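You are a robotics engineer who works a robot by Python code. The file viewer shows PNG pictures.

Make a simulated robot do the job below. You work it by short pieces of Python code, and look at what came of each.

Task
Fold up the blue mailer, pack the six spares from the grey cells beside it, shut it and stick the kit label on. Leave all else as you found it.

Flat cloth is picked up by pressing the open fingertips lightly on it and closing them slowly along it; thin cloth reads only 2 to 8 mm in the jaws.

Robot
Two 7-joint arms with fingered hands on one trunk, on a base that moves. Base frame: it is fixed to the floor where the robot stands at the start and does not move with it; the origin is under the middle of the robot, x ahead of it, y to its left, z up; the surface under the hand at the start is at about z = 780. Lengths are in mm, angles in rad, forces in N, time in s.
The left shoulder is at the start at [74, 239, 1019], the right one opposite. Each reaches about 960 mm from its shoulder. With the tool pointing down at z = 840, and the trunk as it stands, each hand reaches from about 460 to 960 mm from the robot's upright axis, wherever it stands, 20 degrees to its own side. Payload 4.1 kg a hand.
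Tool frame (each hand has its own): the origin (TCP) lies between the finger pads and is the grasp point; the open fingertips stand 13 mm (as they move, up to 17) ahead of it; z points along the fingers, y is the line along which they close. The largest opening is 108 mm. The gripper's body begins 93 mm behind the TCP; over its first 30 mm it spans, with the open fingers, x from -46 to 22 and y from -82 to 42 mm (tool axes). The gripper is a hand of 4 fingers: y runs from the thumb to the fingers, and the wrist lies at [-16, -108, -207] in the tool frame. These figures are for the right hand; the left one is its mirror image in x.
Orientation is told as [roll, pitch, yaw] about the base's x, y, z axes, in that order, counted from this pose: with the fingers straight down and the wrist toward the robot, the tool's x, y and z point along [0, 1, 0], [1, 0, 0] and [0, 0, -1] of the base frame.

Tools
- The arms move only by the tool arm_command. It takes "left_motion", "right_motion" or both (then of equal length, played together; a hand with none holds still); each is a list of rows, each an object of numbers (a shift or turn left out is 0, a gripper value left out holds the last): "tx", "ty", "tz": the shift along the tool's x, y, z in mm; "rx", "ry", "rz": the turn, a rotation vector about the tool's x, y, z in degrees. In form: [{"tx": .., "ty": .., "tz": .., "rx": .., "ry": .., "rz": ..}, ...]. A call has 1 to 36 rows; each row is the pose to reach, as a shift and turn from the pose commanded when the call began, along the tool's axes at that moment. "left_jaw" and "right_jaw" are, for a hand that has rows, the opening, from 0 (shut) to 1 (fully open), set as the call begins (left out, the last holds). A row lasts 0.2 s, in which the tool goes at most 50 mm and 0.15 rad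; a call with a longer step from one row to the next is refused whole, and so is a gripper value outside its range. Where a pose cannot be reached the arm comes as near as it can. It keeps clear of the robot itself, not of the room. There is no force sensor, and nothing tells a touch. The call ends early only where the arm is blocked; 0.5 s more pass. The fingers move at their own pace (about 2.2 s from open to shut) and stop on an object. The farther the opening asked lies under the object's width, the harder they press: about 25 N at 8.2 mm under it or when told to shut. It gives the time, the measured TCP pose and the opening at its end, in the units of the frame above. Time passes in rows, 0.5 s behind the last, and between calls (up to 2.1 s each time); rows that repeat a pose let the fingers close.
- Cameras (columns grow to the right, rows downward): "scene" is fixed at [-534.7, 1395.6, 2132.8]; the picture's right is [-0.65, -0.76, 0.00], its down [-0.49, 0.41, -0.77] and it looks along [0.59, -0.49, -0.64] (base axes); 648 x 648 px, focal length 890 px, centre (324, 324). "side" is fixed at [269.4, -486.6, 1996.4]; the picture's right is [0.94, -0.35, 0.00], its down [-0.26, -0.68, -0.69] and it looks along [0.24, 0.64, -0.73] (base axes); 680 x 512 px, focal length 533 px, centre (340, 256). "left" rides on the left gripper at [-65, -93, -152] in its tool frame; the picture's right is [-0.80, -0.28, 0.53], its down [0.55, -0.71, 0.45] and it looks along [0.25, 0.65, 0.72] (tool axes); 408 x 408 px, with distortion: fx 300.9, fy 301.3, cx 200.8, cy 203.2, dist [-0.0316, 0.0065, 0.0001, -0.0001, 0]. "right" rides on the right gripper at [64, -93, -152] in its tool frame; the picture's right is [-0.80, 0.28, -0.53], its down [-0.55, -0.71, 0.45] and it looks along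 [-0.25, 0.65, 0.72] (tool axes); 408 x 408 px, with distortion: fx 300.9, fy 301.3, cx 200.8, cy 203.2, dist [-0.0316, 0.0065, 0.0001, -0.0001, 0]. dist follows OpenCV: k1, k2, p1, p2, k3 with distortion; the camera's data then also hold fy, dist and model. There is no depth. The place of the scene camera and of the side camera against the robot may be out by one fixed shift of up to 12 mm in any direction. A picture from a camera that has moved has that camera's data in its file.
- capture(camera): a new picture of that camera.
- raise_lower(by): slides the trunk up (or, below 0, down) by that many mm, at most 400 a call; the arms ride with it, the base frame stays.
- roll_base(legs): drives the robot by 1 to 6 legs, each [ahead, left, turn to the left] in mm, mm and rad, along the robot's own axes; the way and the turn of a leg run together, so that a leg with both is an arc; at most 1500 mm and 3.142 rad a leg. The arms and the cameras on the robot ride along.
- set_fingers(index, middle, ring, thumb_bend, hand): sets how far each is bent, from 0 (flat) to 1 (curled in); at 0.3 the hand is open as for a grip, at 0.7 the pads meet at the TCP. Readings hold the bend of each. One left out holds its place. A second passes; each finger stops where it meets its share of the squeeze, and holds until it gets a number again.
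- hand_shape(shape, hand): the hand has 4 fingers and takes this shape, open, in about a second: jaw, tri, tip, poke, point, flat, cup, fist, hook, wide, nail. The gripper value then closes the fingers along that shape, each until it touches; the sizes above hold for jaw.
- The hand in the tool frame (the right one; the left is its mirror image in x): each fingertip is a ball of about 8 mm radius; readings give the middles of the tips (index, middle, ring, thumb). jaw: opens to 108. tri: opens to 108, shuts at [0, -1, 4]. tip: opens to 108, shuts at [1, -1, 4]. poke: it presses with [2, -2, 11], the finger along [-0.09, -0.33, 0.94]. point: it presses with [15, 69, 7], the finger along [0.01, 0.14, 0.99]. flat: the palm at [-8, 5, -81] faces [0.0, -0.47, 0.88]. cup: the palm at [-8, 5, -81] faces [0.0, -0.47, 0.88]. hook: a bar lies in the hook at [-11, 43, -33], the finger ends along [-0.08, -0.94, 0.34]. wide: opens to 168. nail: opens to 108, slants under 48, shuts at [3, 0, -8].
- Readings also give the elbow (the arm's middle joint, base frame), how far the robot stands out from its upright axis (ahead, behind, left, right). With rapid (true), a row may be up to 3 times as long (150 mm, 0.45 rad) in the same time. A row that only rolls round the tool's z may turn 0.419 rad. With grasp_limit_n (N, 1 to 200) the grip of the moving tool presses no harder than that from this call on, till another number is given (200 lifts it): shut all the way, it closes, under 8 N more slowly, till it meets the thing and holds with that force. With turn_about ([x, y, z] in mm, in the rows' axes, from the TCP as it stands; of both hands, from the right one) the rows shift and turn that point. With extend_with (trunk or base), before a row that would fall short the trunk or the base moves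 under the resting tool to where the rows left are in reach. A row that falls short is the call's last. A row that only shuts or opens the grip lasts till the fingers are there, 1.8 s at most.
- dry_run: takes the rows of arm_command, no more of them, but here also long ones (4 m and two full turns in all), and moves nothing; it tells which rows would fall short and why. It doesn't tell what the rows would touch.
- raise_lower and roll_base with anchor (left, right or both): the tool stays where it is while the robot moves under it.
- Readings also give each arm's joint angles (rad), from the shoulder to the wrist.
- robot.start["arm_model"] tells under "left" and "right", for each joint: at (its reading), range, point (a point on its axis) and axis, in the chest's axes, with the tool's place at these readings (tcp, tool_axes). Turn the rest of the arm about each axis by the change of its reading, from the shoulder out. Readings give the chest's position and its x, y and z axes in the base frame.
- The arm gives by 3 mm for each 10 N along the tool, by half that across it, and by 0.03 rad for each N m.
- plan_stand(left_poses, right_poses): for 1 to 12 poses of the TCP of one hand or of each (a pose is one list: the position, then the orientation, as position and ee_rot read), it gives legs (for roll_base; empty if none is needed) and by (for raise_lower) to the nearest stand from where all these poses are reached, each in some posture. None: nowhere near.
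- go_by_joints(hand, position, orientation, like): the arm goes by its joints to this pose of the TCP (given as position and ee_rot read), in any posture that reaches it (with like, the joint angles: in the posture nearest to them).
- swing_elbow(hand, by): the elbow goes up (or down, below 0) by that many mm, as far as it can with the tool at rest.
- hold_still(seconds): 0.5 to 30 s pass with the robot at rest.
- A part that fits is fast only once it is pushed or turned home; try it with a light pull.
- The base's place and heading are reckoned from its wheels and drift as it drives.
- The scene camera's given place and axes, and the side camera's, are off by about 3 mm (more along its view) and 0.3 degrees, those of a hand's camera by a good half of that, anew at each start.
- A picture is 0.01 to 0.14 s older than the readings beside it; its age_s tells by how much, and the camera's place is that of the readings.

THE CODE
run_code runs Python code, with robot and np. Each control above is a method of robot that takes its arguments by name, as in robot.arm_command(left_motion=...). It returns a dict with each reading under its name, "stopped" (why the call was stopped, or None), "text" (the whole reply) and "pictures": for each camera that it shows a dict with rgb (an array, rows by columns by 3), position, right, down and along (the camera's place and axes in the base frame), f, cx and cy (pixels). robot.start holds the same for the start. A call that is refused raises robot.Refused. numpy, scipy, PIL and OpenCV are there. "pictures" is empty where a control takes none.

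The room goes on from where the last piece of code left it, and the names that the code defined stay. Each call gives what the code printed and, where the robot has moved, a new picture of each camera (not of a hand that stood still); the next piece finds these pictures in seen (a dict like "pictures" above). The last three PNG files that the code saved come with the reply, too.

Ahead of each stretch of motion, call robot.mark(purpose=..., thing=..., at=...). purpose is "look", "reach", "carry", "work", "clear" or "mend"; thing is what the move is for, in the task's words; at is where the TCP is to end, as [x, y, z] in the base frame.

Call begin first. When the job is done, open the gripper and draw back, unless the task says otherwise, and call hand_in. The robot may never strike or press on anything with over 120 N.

Request:
begin()

```text
The code runs in /workdir/runs/start0.
clock: 0.0
left_position: [466.0, 486.6, 1050.3]
left_ee_rot: [-0.001, 0.001, -0.001]
left_finger_gap: 107.7
left_shape: jaw
left_bend: [0.3, 0.3, 0.3, 0.3]
left_fingertips: [[-8.8, 61.2, 4.3], [9.9, 62.4, 3.7], [27.9, 62.2, -0.3], [6.9, -60.9, 1.9]]
left_joint angles: [0.18, 1.567, 0.571, 2.168, 1.597, -1.667, 0.639]
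left_elbow: [117.4, 619.6, 1043.3]
right_position: [562.1, 8.2, 988.6]
right_ee_rot: [-0.002, 0.002, -0.001]
right_finger_gap: 108.1
right_shape: jaw
right_bend: [0.3, 0.3, 0.3, 0.3]
right_fingertips: [[8.0, 61.4, 4.0], [-10.1, 61.3, 3.5], [-28.0, 62.2, 0.2], [-6.3, -60.5, 2.3]]
right_joint angles: [1.778, 0.749, -1.121, 1.782, -1.854, 1.648, -1.759]
right_elbow: [438.3, -340.1, 1168.9]
trunk travel left (down, up): [-525.0, 415.0]
robot x, y, heading: [-0.7, -1.9, -0.001]
stands out: [644.0, 289.0, 694.0, 401.0]
chest position: [2.9, 1.1, 1019.1]
chest axes: [[1.0, 0.0, -0.0034], [0.0, 1.0, -0.0018], [0.0034, 0.0018, 1.0]]
at 0 s; pictures: scene, right, left, side
```

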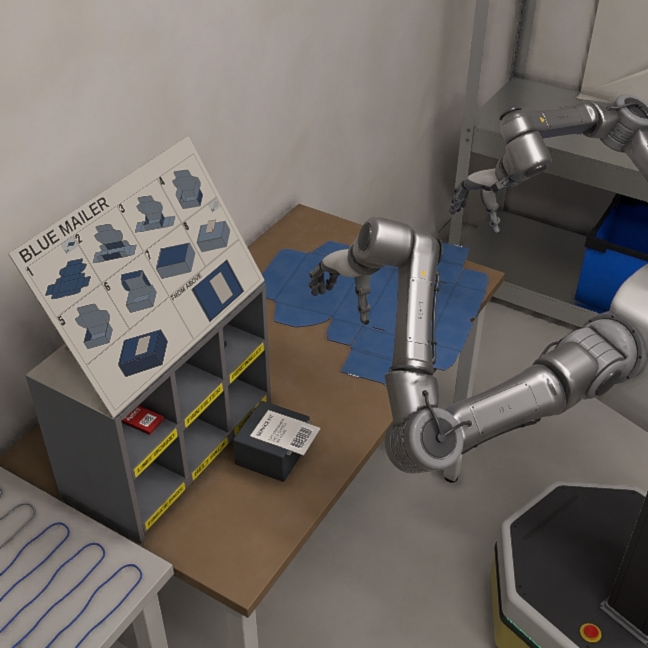

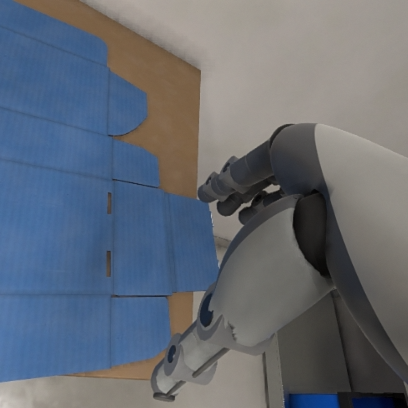

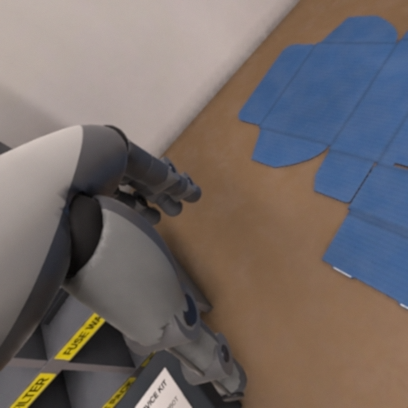

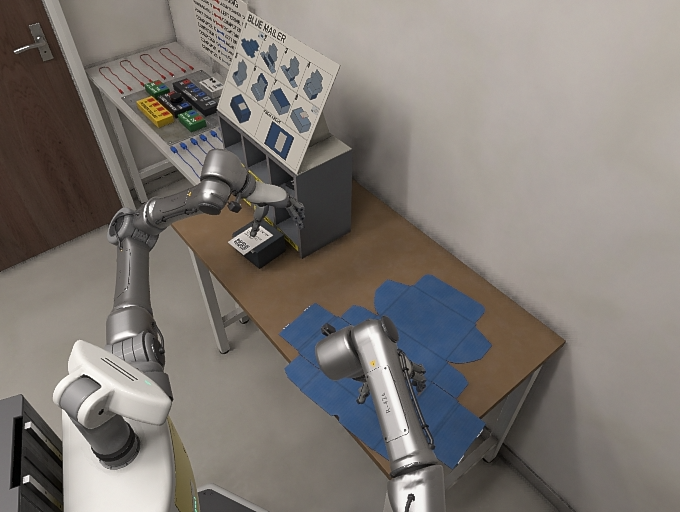

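```python
import cv2, os, json
from PIL import Image
print(robot.start.keys())
P=robot.start['pictures']
for k,v in P.items():
    print(k,{kk:(vv if kk!='rgb' else vv.shape) for kk,vv in v.items()})
print(robot.start['arm_model'])
def crop(rgb,x0,y0,x1,y1,s,name):
    im=Image.fromarray(np.asarray(rgb).astype(np.uint8)).crop((x0,y0,x1,y1)).resize((int((x1-x0)*s),int((y1-y0)*s)),Image.LANCZOS)
    im.save(name)
crop(P['scene']['rgb'],0,130,280,420,4,'a.png')
crop(P['side']['rgb'],200,0,360,180,6,'b.png')
crop(P['scene']['rgb'],90,300,340,550,4,'c.png')
print(os.getcwd())
```

```text
dict_keys(['stopped', 'text', 'clock', 'left_position', 'left_ee_rot', 'left_finger_gap', 'left_shape', 'left_bend', 'left_fingertips', 'left_joint angles', 'left_elbow', 'right_position', 'right_ee_rot', 'right_finger_gap', 'right_shape', 'right_bend', 'right_fingertips', 'right_joint angles', 'right_elbow', 'trunk travel left (down, up)', 'robot x, y, heading', 'stands out', 'chest position', 'chest axes', 'pictures', 'arm_model'])
scene {'position': array([-534.7, 1395.6, 2132.8]), 'right': array([-0.6452, -0.764 ,  0.    ]), 'down': array([-0.4903,  0.4141, -0.7669]), 'along': array([ 0.5859, -0.4948, -0.6418]), 'f': 890.2, 'cx': 324.0, 'cy': 324.0, 'age_s': 0.046, 'rgb': (648, 648, 3)}
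right {'position': array([ 469.3,   73.6, 1139.8]), 'right': array([ 0.2833, -0.7978,  0.5323]), 'down': array([-0.7057, -0.5492, -0.4476]), 'along': array([ 0.6494, -0.2488, -0.7186]), 'f': 300.9, 'cx': 200.8, 'cy': 203.2, 'fy': 301.3, 'dist': array([-0.0316,  0.0065,  0.0001, -0.0001,  0.    ]), 'model': 'radial', 'age_s': 0.021, 'rgb': (408, 408, 3)}
left {'position': array([ 375. ,  422.9, 1202.7]), 'right': array([-0.2834, -0.7986, -0.5309]), 'down': array([-0.7065,  0.5483, -0.4475]), 'along': array([ 0.6485,  0.2482, -0.7196]), 'f': 300.9, 'cx': 200.8, 'cy': 203.2, 'fy': 301.3, 'dist': array([-0.0316,  0.0065,  0.0001, -0.0001,  0.    ]), 'model': 'radial', 'age_s': 0.046, 'rgb': (408, 408, 3)}
side {'position': array([ 269.4, -486.6, 1996.4]), 'right': array([ 0.9354, -0.3535,  0.    ]), 'down': array([-0.2567, -0.6792, -0.6876]), 'along': array([ 0.243 ,  0.6432, -0.7261]), 'f': 532.6, 'cx': 340.0, 'cy': 256.0, 'age_s': 0.018, 'rgb': (512, 680, 3)}
{'left': {'at': [0.17977, 1.56713, 0.56985, 2.16718, 1.59698, -1.66696, 0.63897], 'range': [[-1.15192, 2.96706], [-0.40143, 2.56563], [-2.56563, 2.56563], [0.03491, 2.51327], [-2.86234, 2.86234], [-2.00713, 2.00713], [-3.00197, 3.00197]], 'point': [[66.6, 163.8, 0.8], [70.5, 237.3, 1.3], [76.6, 352.0, 1.6], [114.1, 618.3, 23.8], [189.5, 580.8, 94.9], [350.0, 499.5, 244.2], [383.3, 499.6, 200.4]], 'axis': [[0.001, -0.9548, -0.2972], [0.9833, -0.0532, 0.174], [-0.0535, -0.9986, -0.0029], [0.677, -0.0341, -0.7352], [-0.5773, 0.595, -0.5592], [-0.4741, -0.8019, -0.3637], [-0.6063, -0.0023, 0.7952]], 'slides': [False, False, False, False, False, False, False], 'tcp': [459.4, 483.9, 37.8], 'tool_axes': [[-0.0002, 1.0, 0.0027], [1.0, 0.0002, 0.0056], [0.0056, 0.0027, -1.0]]}, 'right': {'at': [1.77814, 0.74927, -1.12102, 1.78146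, -1.85389, 1.64742, -1.75929], 'range': [[-1.15192, 2.96706], [-0.40143, 2.56563], [-2.56563, 2.56563], [0.03491, 2.51327], [-2.86234, 2.86234], [-2.00713, 2.00713], [-3.00197, 3.00197]], 'point': [[66.6, -167.5, 0.2], [87.8, -233.4, 25.2], [188.9, -274.8, 60.6], [434.1, -342.4, 150.8], [474.0, -244.0, 180.6], [445.9, -11.9, 181.4], [479.3, -11.8, 137.7]], 'axis': [[-0.001, -0.9559, 0.2938], [0.2089, -0.2875, -0.9347], [0.8804, -0.3608, 0.3078], [-0.3732, -0.1268, 0.919], [0.102, 0.979, 0.1765], [-0.7811, 0.1886, -0.5952], [0.6064, 0.002, -0.7952]], 'slides': [False, False, False, False, False, False, False], 'tcp': [555.3, 4.8, -24.9], 'tool_axes': [[-0.0002, 1.0, 0.0024], [1.0, 0.0002, 0.0057], [0.0057, 0.0024, -1.0]]}}
/workdir/runs/start0
at 0 s; pictures: a.png, b.png, c.png
```

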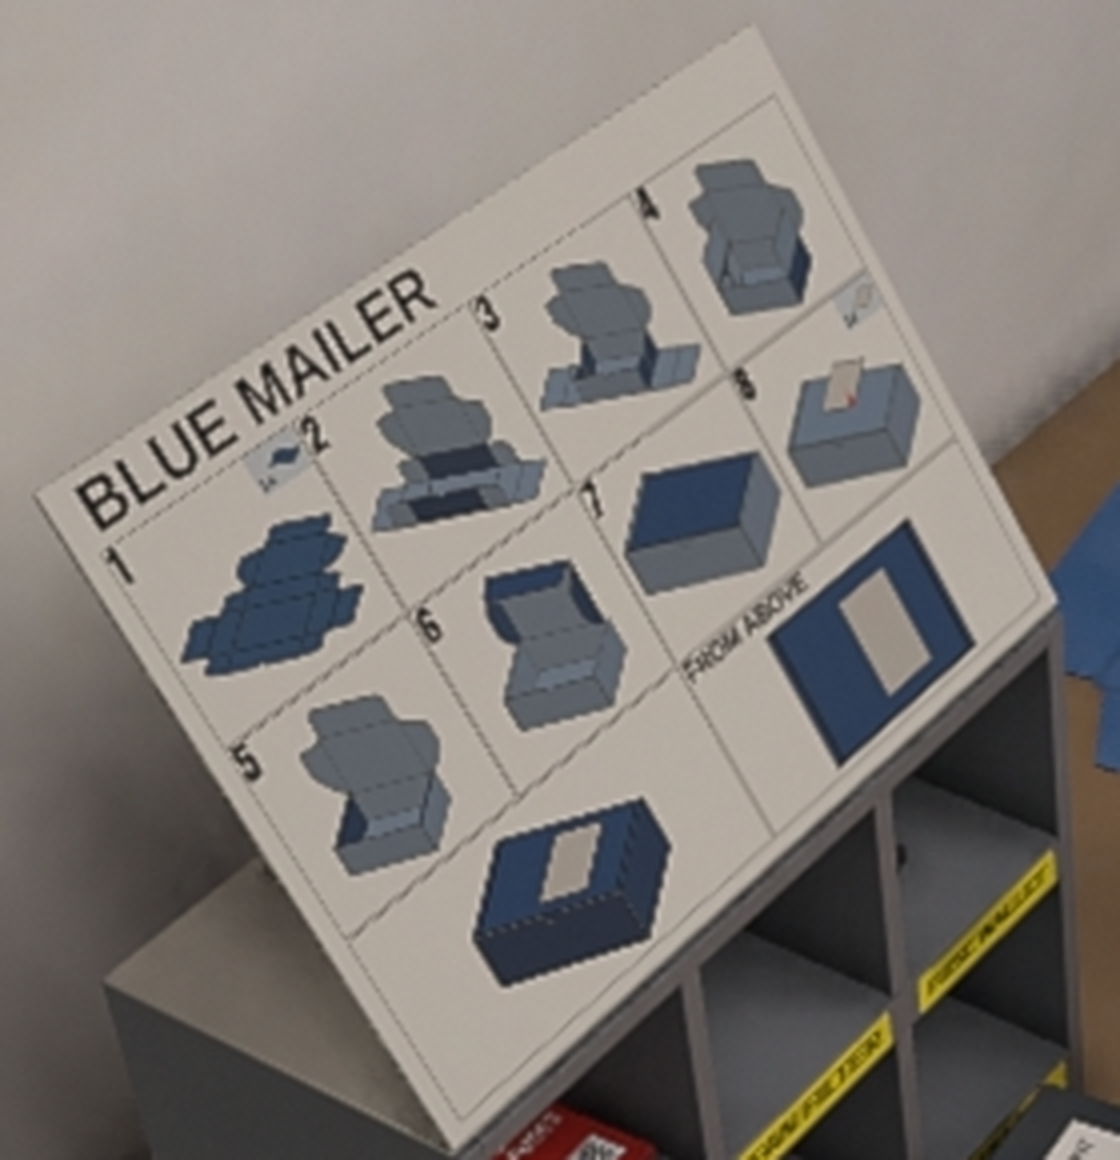

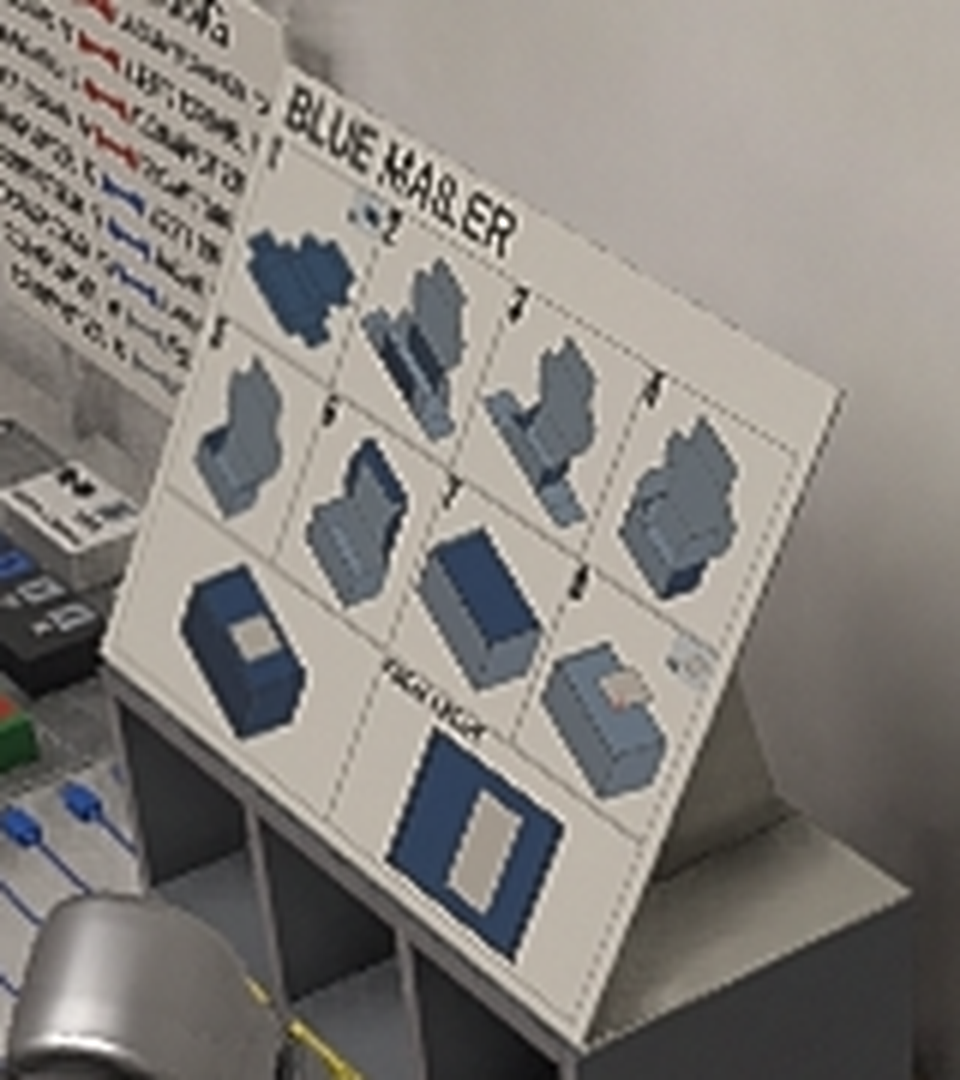

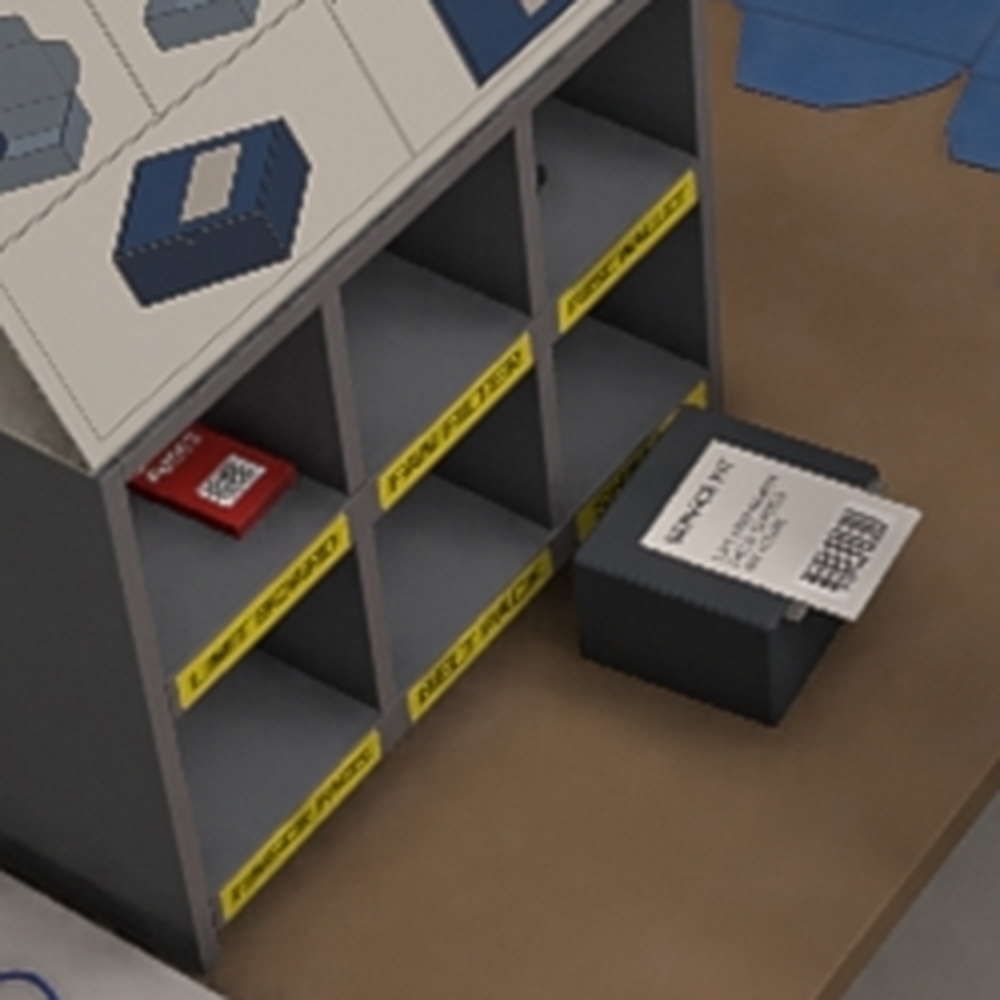

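```python
from scipy.spatial.transform import Rotation as Rot
def proj(c,X):
    X=np.asarray(X,float); d=X-c['position']
    x=d@c['right']; y=d@c['down']; z=d@c['along']
    z=np.where(z>1,z,np.nan)
    x=x/z;y=y/z
    if 'dist' in c:
        k1,k2,p1,p2,k3=c['dist']; r2=x*x+y*y; f=1+k1*r2+k2*r2*r2
        x,y=x*f+2*p1*x*y+p2*(r2+2*x*x), y*f+p1*(r2+2*y*y)+2*p2*x*y
    return np.stack([c['cx']+c['f']*x,c['cy']+c.get('fy',c['f'])*y],-1)
def ray(c,u,v):
    x=(u-c['cx'])/c['f']; y=(v-c['cy'])/c.get('fy',c['f'])
    if 'dist' in c:
        k1,k2=c['dist'][:2]; x0,y0=x,y
        for _ in range(10):
            r2=x*x+y*y; f=1+k1*r2+k2*r2*r2; x=x0/f;y=y0/f
    d=c['right']*x+c['down']*y+c['along']; return d/np.linalg.norm(d)
def onz(c,u,v,z):
    d=ray(c,u,v); return c['position']+d*(z-c['position'][2])/d[2]
def onplane(c,u,v,p,n):
    d=ray(c,u,v); n=np.asarray(n,float); return c['position']+d*((np.asarray(p)-c['position'])@n)/(d@n)
def tri(*obs):
    A=np.zeros((3,3));b=np.zeros(3)
    for c,u,v in obs:
        d=ray(c,u,v);M=np.eye(3)-np.outer(d,d);A+=M;b+=M@c['position']
    X=np.linalg.solve(A,b)
    return X,[np.round(proj(c,X)-[u,v],1) for c,u,v in obs]
def ortho(c,z,x0,x1,y0,y1,s,name=None,grid=50):
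    # picture: up = +x, left = +y
    xs=np.arange(x1,x0,-1/s); ys=np.arange(y1,y0,-1/s)
    X,Y=np.meshgrid(xs,ys,indexing='ij')
    uv=proj(c,np.stack([X,Y,np.full_like(X,z)],-1)); uv=np.nan_to_num(uv,nan=-10).astype(np.float32)
    im=cv2.remap(np.asarray(c['rgb']).astype(np.uint8),uv[...,0]-0.5,uv[...,1]-0.5,cv2.INTER_CUBIC)
    im=np.ascontiguousarray(im)
    if grid:
        for x in np.arange(np.ceil(x0/grid)*grid,x1,grid):
            r=int((x1-x)*s); cv2.putText(im,str(int(x)),(0,r),0,0.4,(255,255,0),1)
            for y in np.arange(np.ceil(y0/grid)*grid,y1,grid):
                cv2.circle(im,(int((y1-y)*s),r),1,(255,255,0),-1)
        for y in np.arange(np.ceil(y0/grid)*grid,y1,grid):
            cv2.putText(im,str(int(y)),(int((y1-y)*s)-12,10),0,0.4,(255,255,0),1)
    if name: Image.fromarray(im).save(name)
    return im
ortho(P['scene'],782,300,1100,-350,450,1.3,'a.png')
ortho(P['side'],782,300,1100,-350,450,1.3,'b.png')
ortho(P['right'],782,300,1100,-350,450,1.3,'c.png');
```

```text
at 0 s; pictures: a.png, b.png, c.png
```

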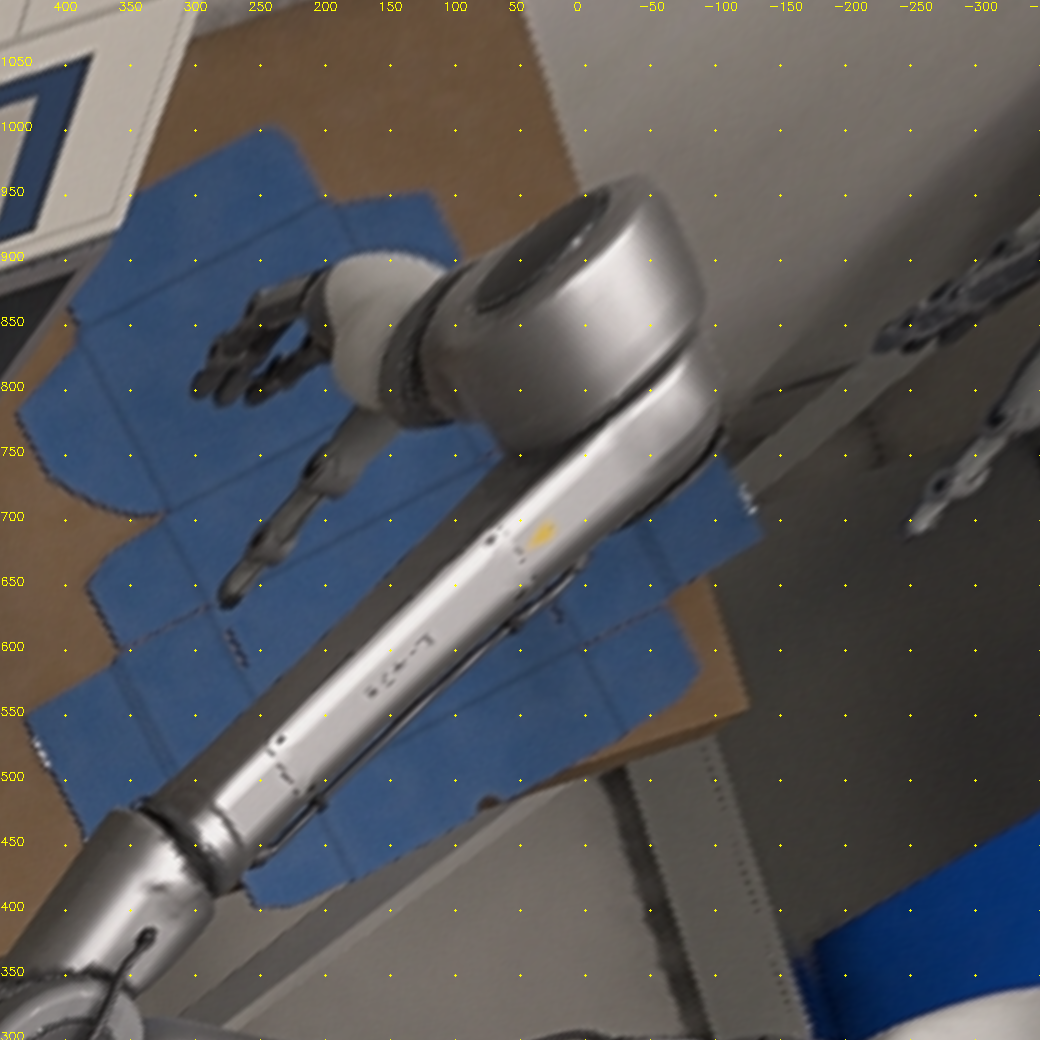

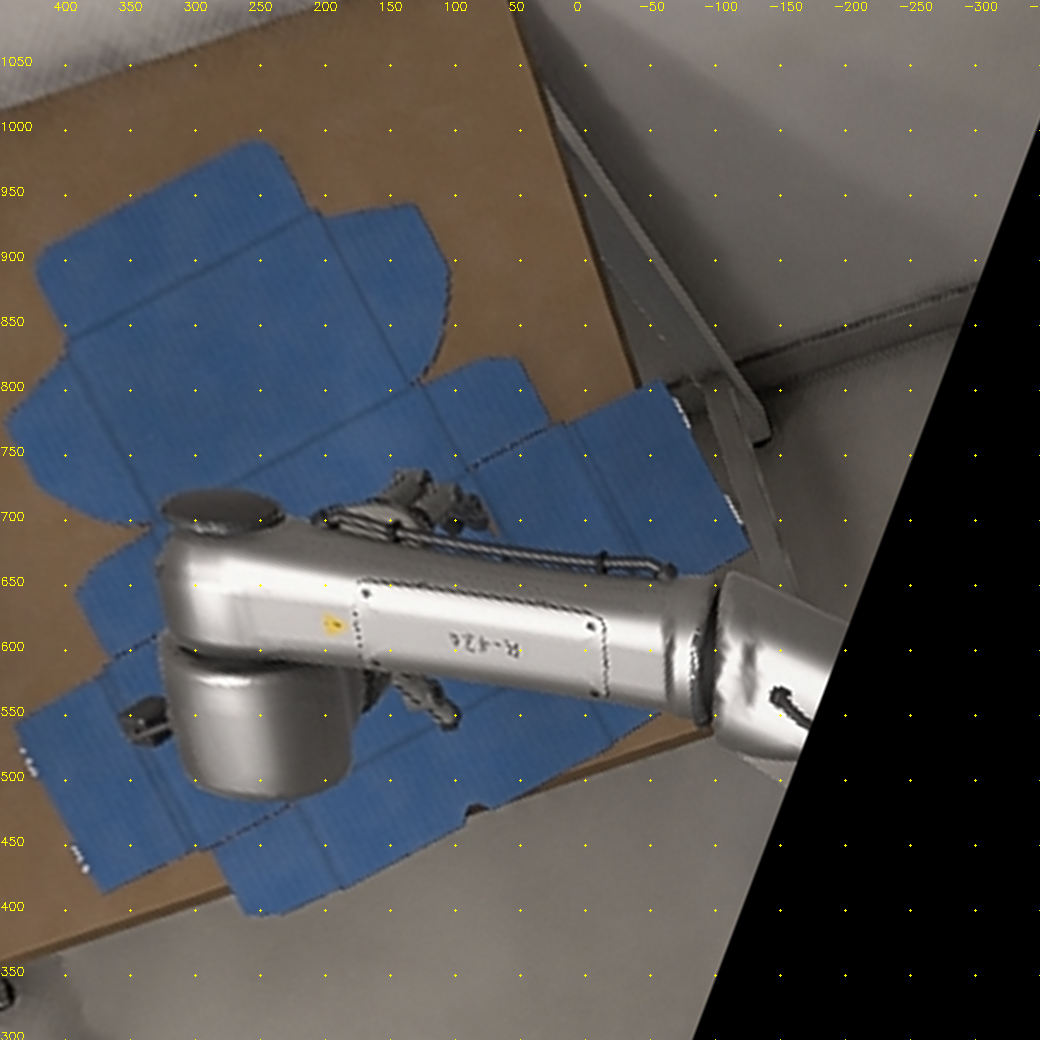

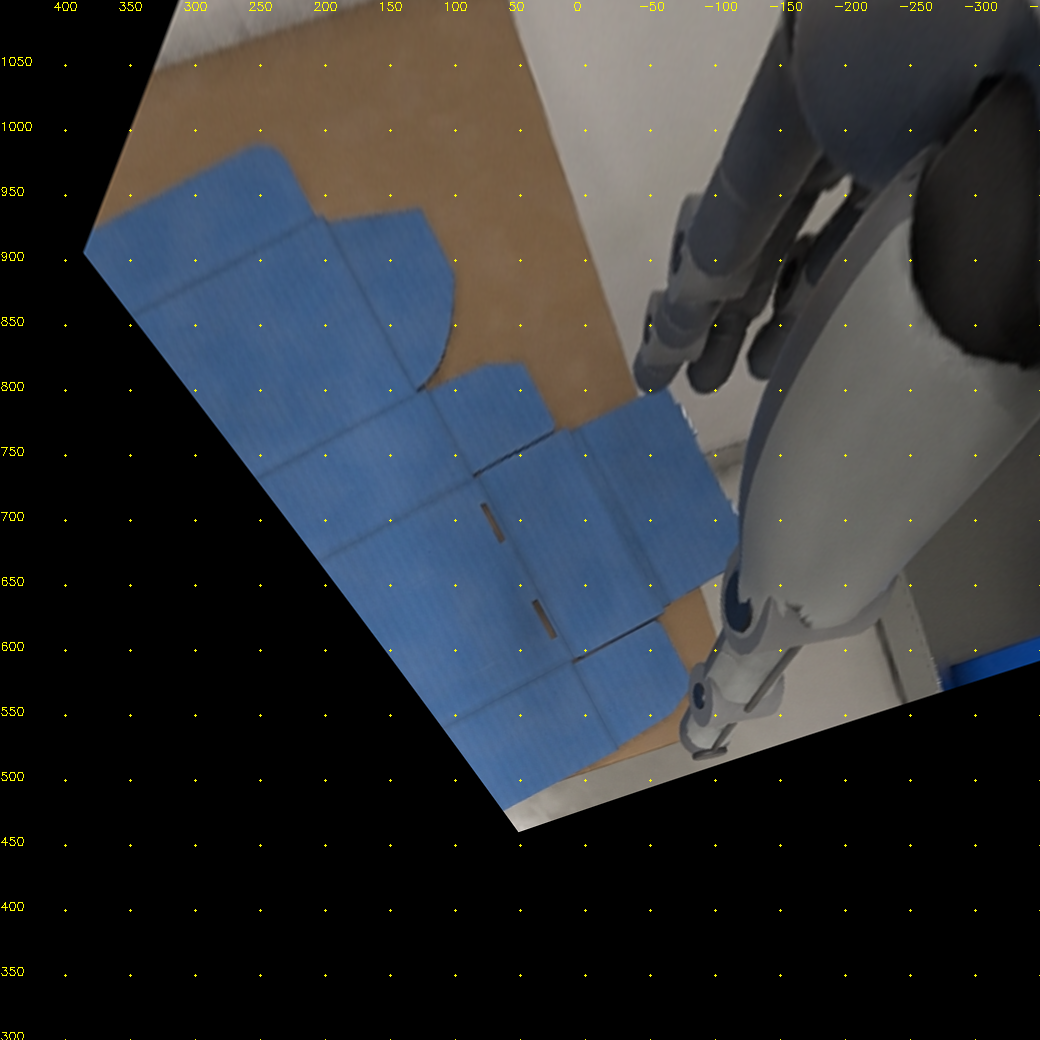

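```python
ortho(P['left'],782,300,1100,-50,750,1.3,'a.png')
ortho(P['scene'],780,0,1200,-200,1400,0.7,'b.png',100)
ortho(P['side'],780,0,1200,-200,1400,0.7,'c.png',100);
```

```text
at 0 s; pictures: a.png, b.png, c.png
```

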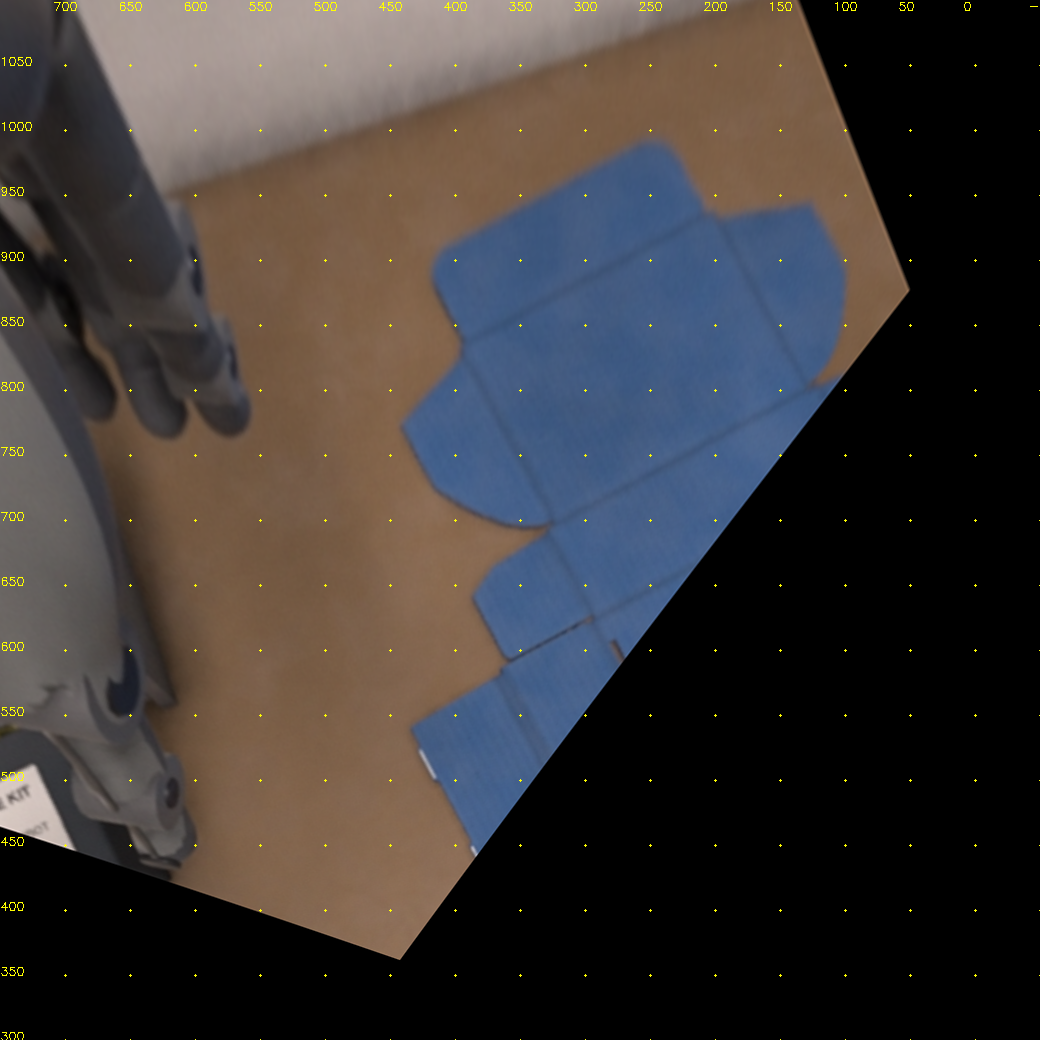

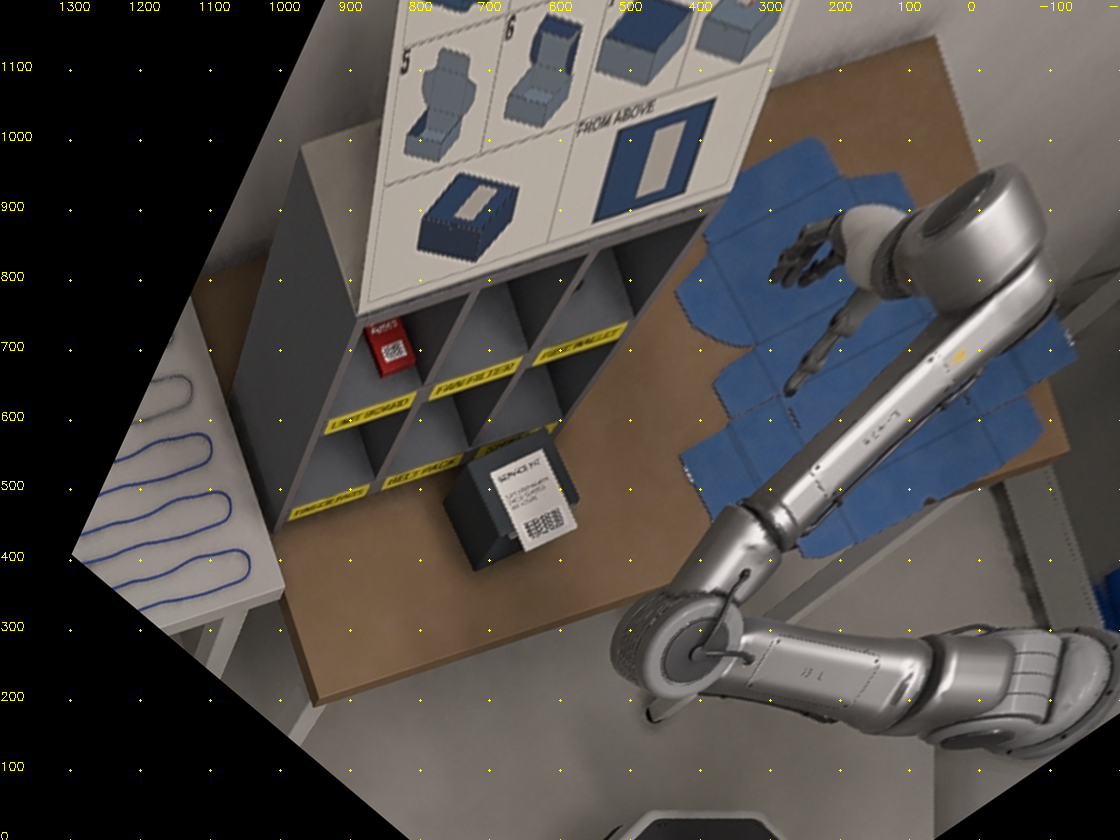

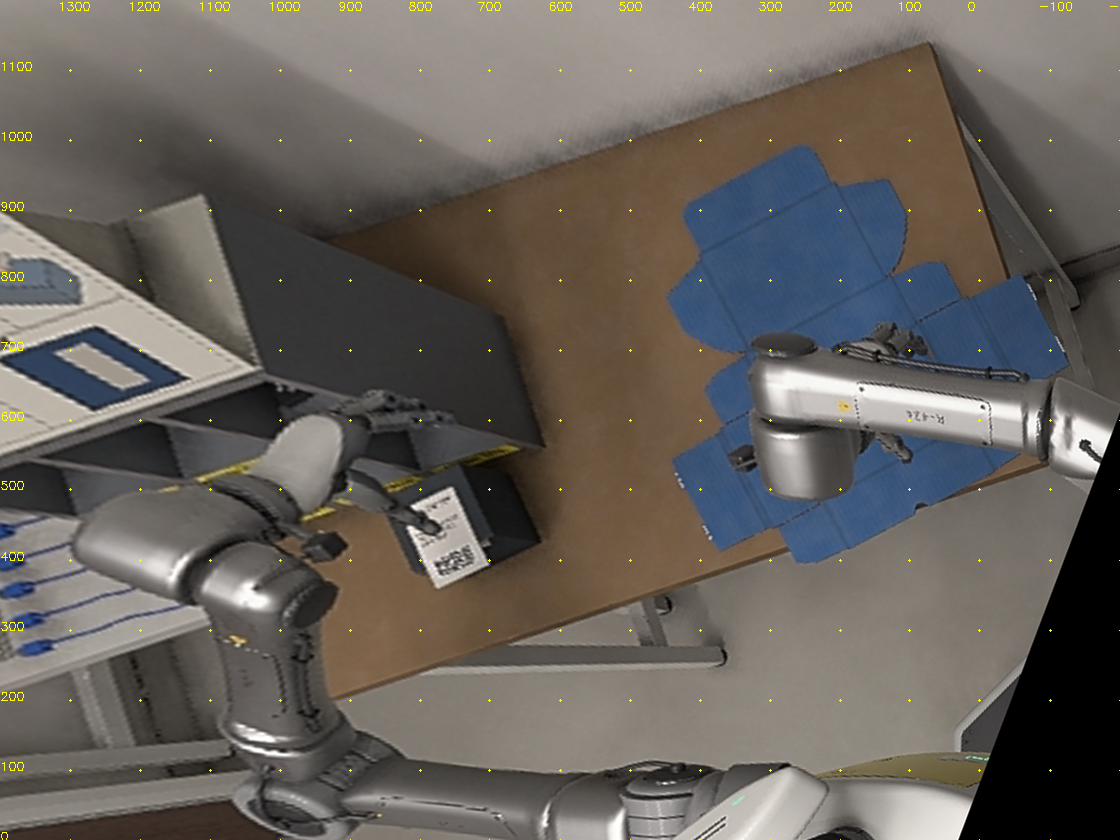

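```python
def Rz(a):
    c,s=np.cos(a),np.sin(a); return np.array([[c,-s,0],[s,c,0],[0,0,1.]])
class Fr:
    def __init__(s,x,y,deg,z=780.): s.o=np.array([x,y,z],float); s.a=np.radians(deg); s.R=Rz(s.a)
    def w(s,p): return np.asarray(p,float)@s.R.T+s.o
    def l(s,p): return (np.asarray(p,float)-s.o)@s.R
    def __repr__(s): return 'Fr(%.1f,%.1f,%.2f,%.1f)'%(s.o[0],s.o[1],np.degrees(s.a),s.o[2])
B=Fr(608.6,151.6,27.9)
def orthoF(c,F,z,x0,x1,y0,y1,s,name=None,grid=20,gain=1.0):
    xs=np.arange(x1,x0,-1/s); ys=np.arange(y1,y0,-1/s)
    X,Y=np.meshgrid(xs,ys,indexing='ij')
    uv=proj(c,F.w(np.stack([X,Y,np.full_like(X,z)],-1))); uv=np.nan_to_num(uv,nan=-10).astype(np.float32)
    im=cv2.remap(np.asarray(c['rgb']).astype(np.uint8),uv[...,0]-0.5,uv[...,1]-0.5,cv2.INTER_CUBIC)
    im=np.ascontiguousarray(np.clip(im*gain,0,255).astype(np.uint8))
    if grid:
        for x in np.arange(np.ceil(x0/grid)*grid,x1,grid):
            r=int((x1-x)*s); cv2.putText(im,str(int(x)),(0,r+4),0,0.4,(255,255,0),1)
            for y in np.arange(np.ceil(y0/grid)*grid,y1,grid):
                cv2.circle(im,(int((y1-y)*s),r),1,(255,255,0),-1)
        for y in np.arange(np.ceil(y0/grid)*grid,y1,grid):
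            cv2.putText(im,str(int(y)),(int((y1-y)*s)-12,10),0,0.35,(255,255,0),1)
    if name: Image.fromarray(im).save(name)
    return im
orthoF(P['right'],B,3,-180,420,-300,100,2,'a.png',gain=1.4)
orthoF(P['left'],B,3,-180,420,-200,300,2,'b.png',gain=1.4)
orthoF(P['side'],B,3,-180,420,-300,300,2,'c.png',gain=1.4);
```

```text
at 0 s; pictures: a.png, b.png, c.png
```

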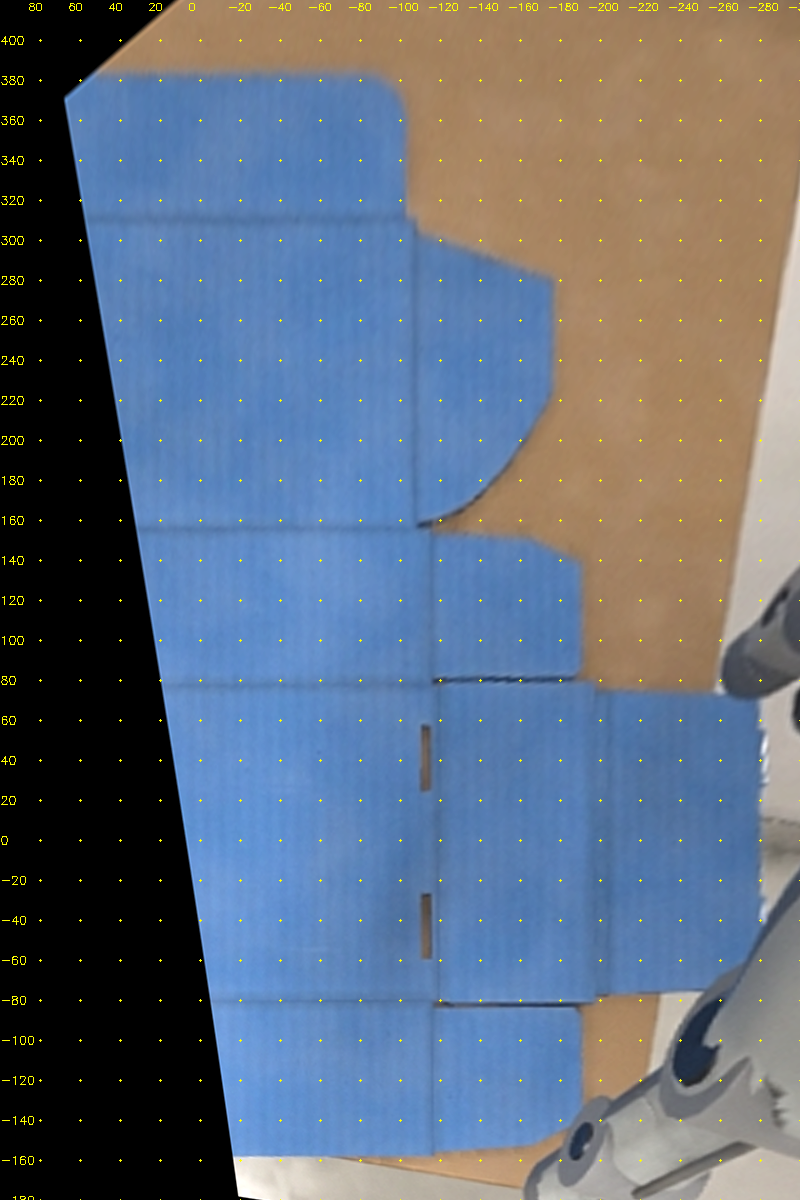

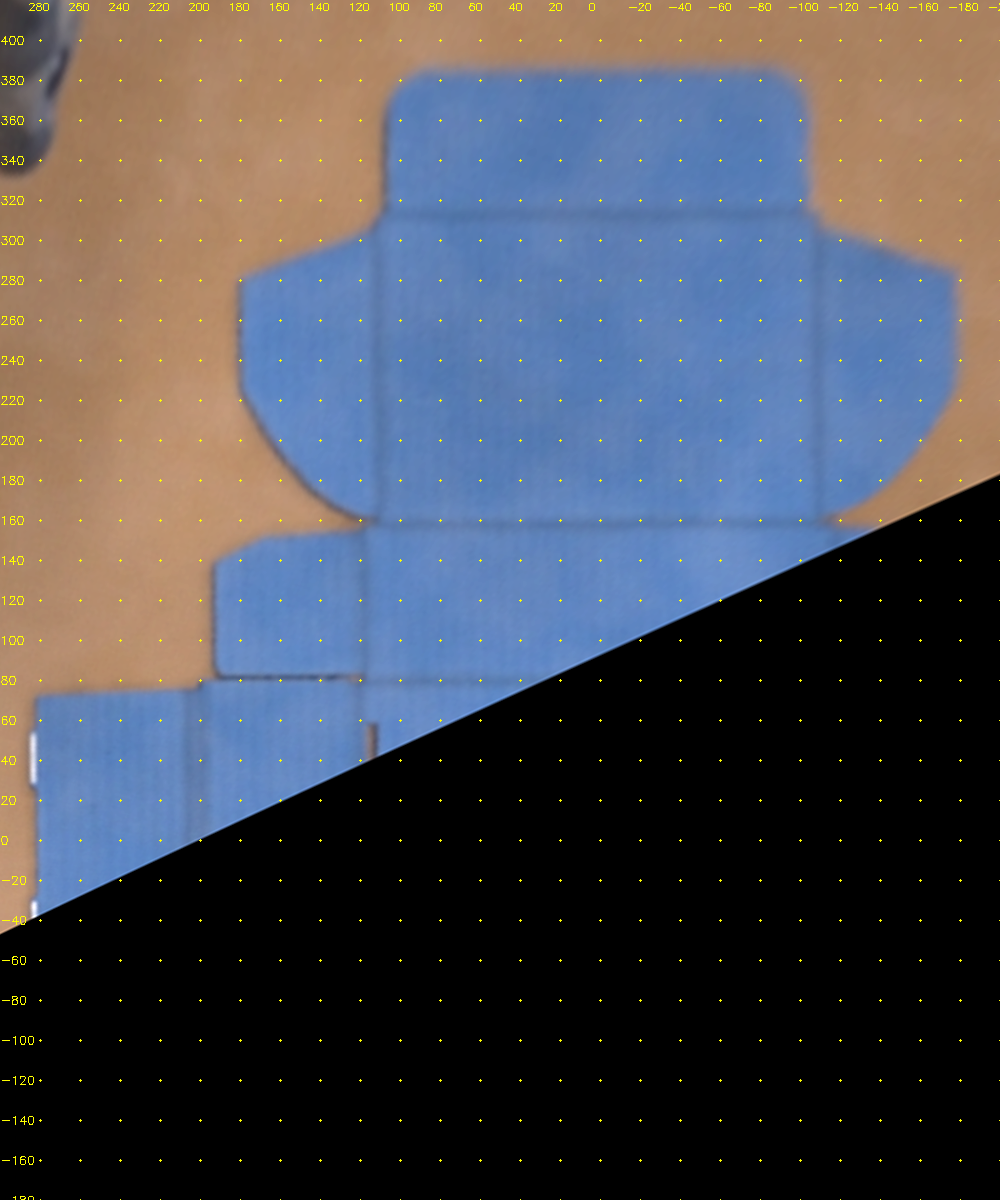

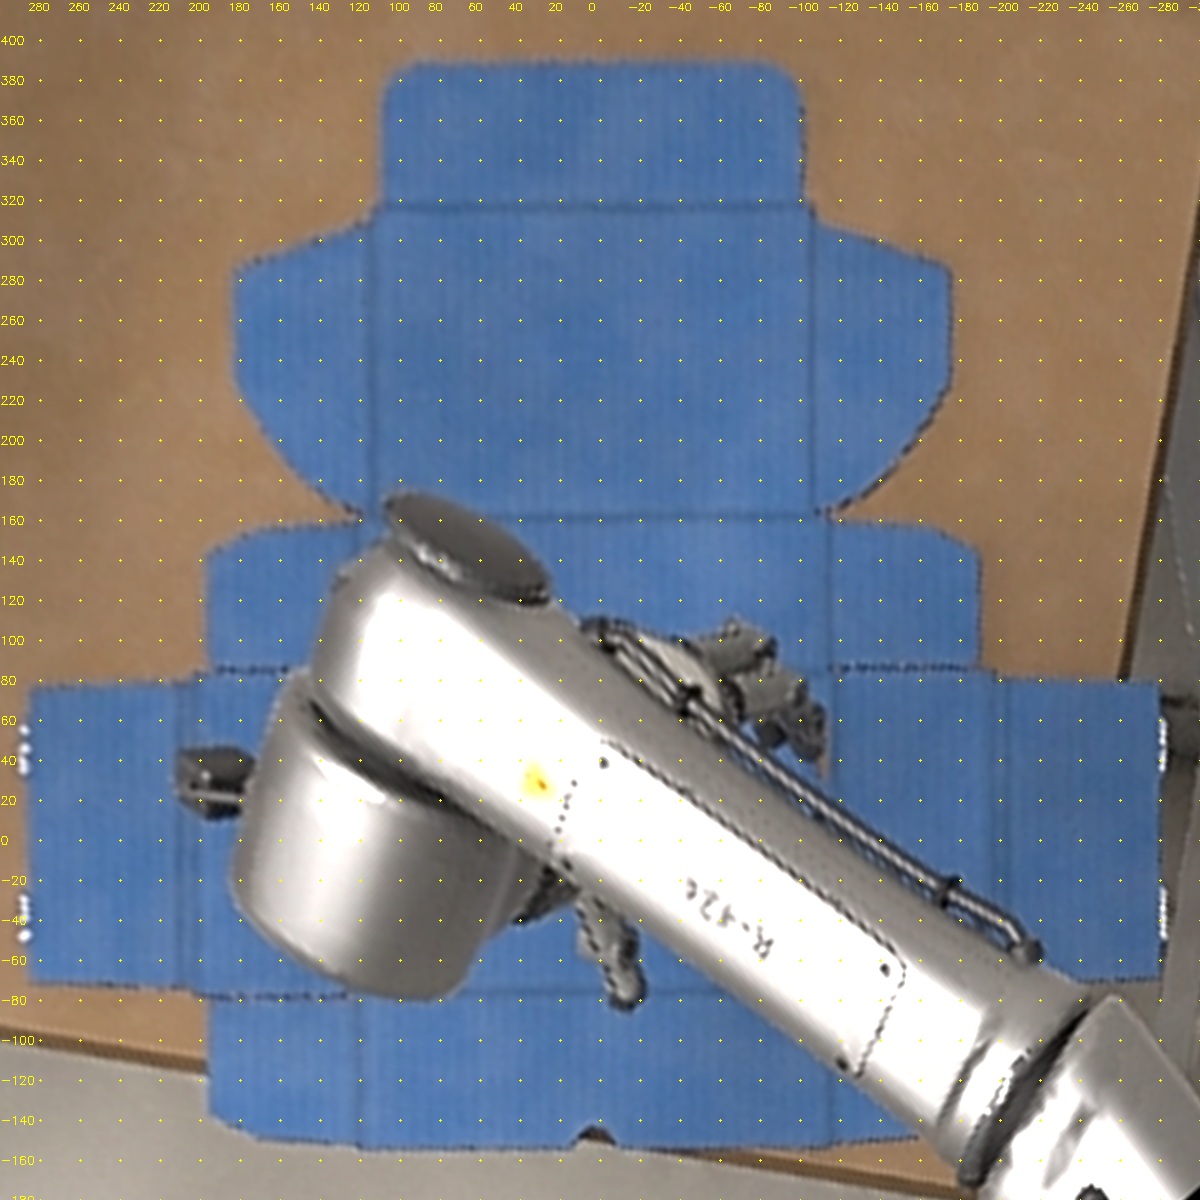

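```python
crop(P['right']['rgb'],130,100,408,408,3.5,'a.png')
crop(P['scene']['rgb'],430,90,600,250,6,'b.png')
crop(P['scene']['rgb'],290,200,460,350,6,'c.png')
print([m for m in dir(robot) if not m.startswith('_')])
```

```text
['Refused', 'start']
at 0 s; pictures: a.png, b.png, c.png
```

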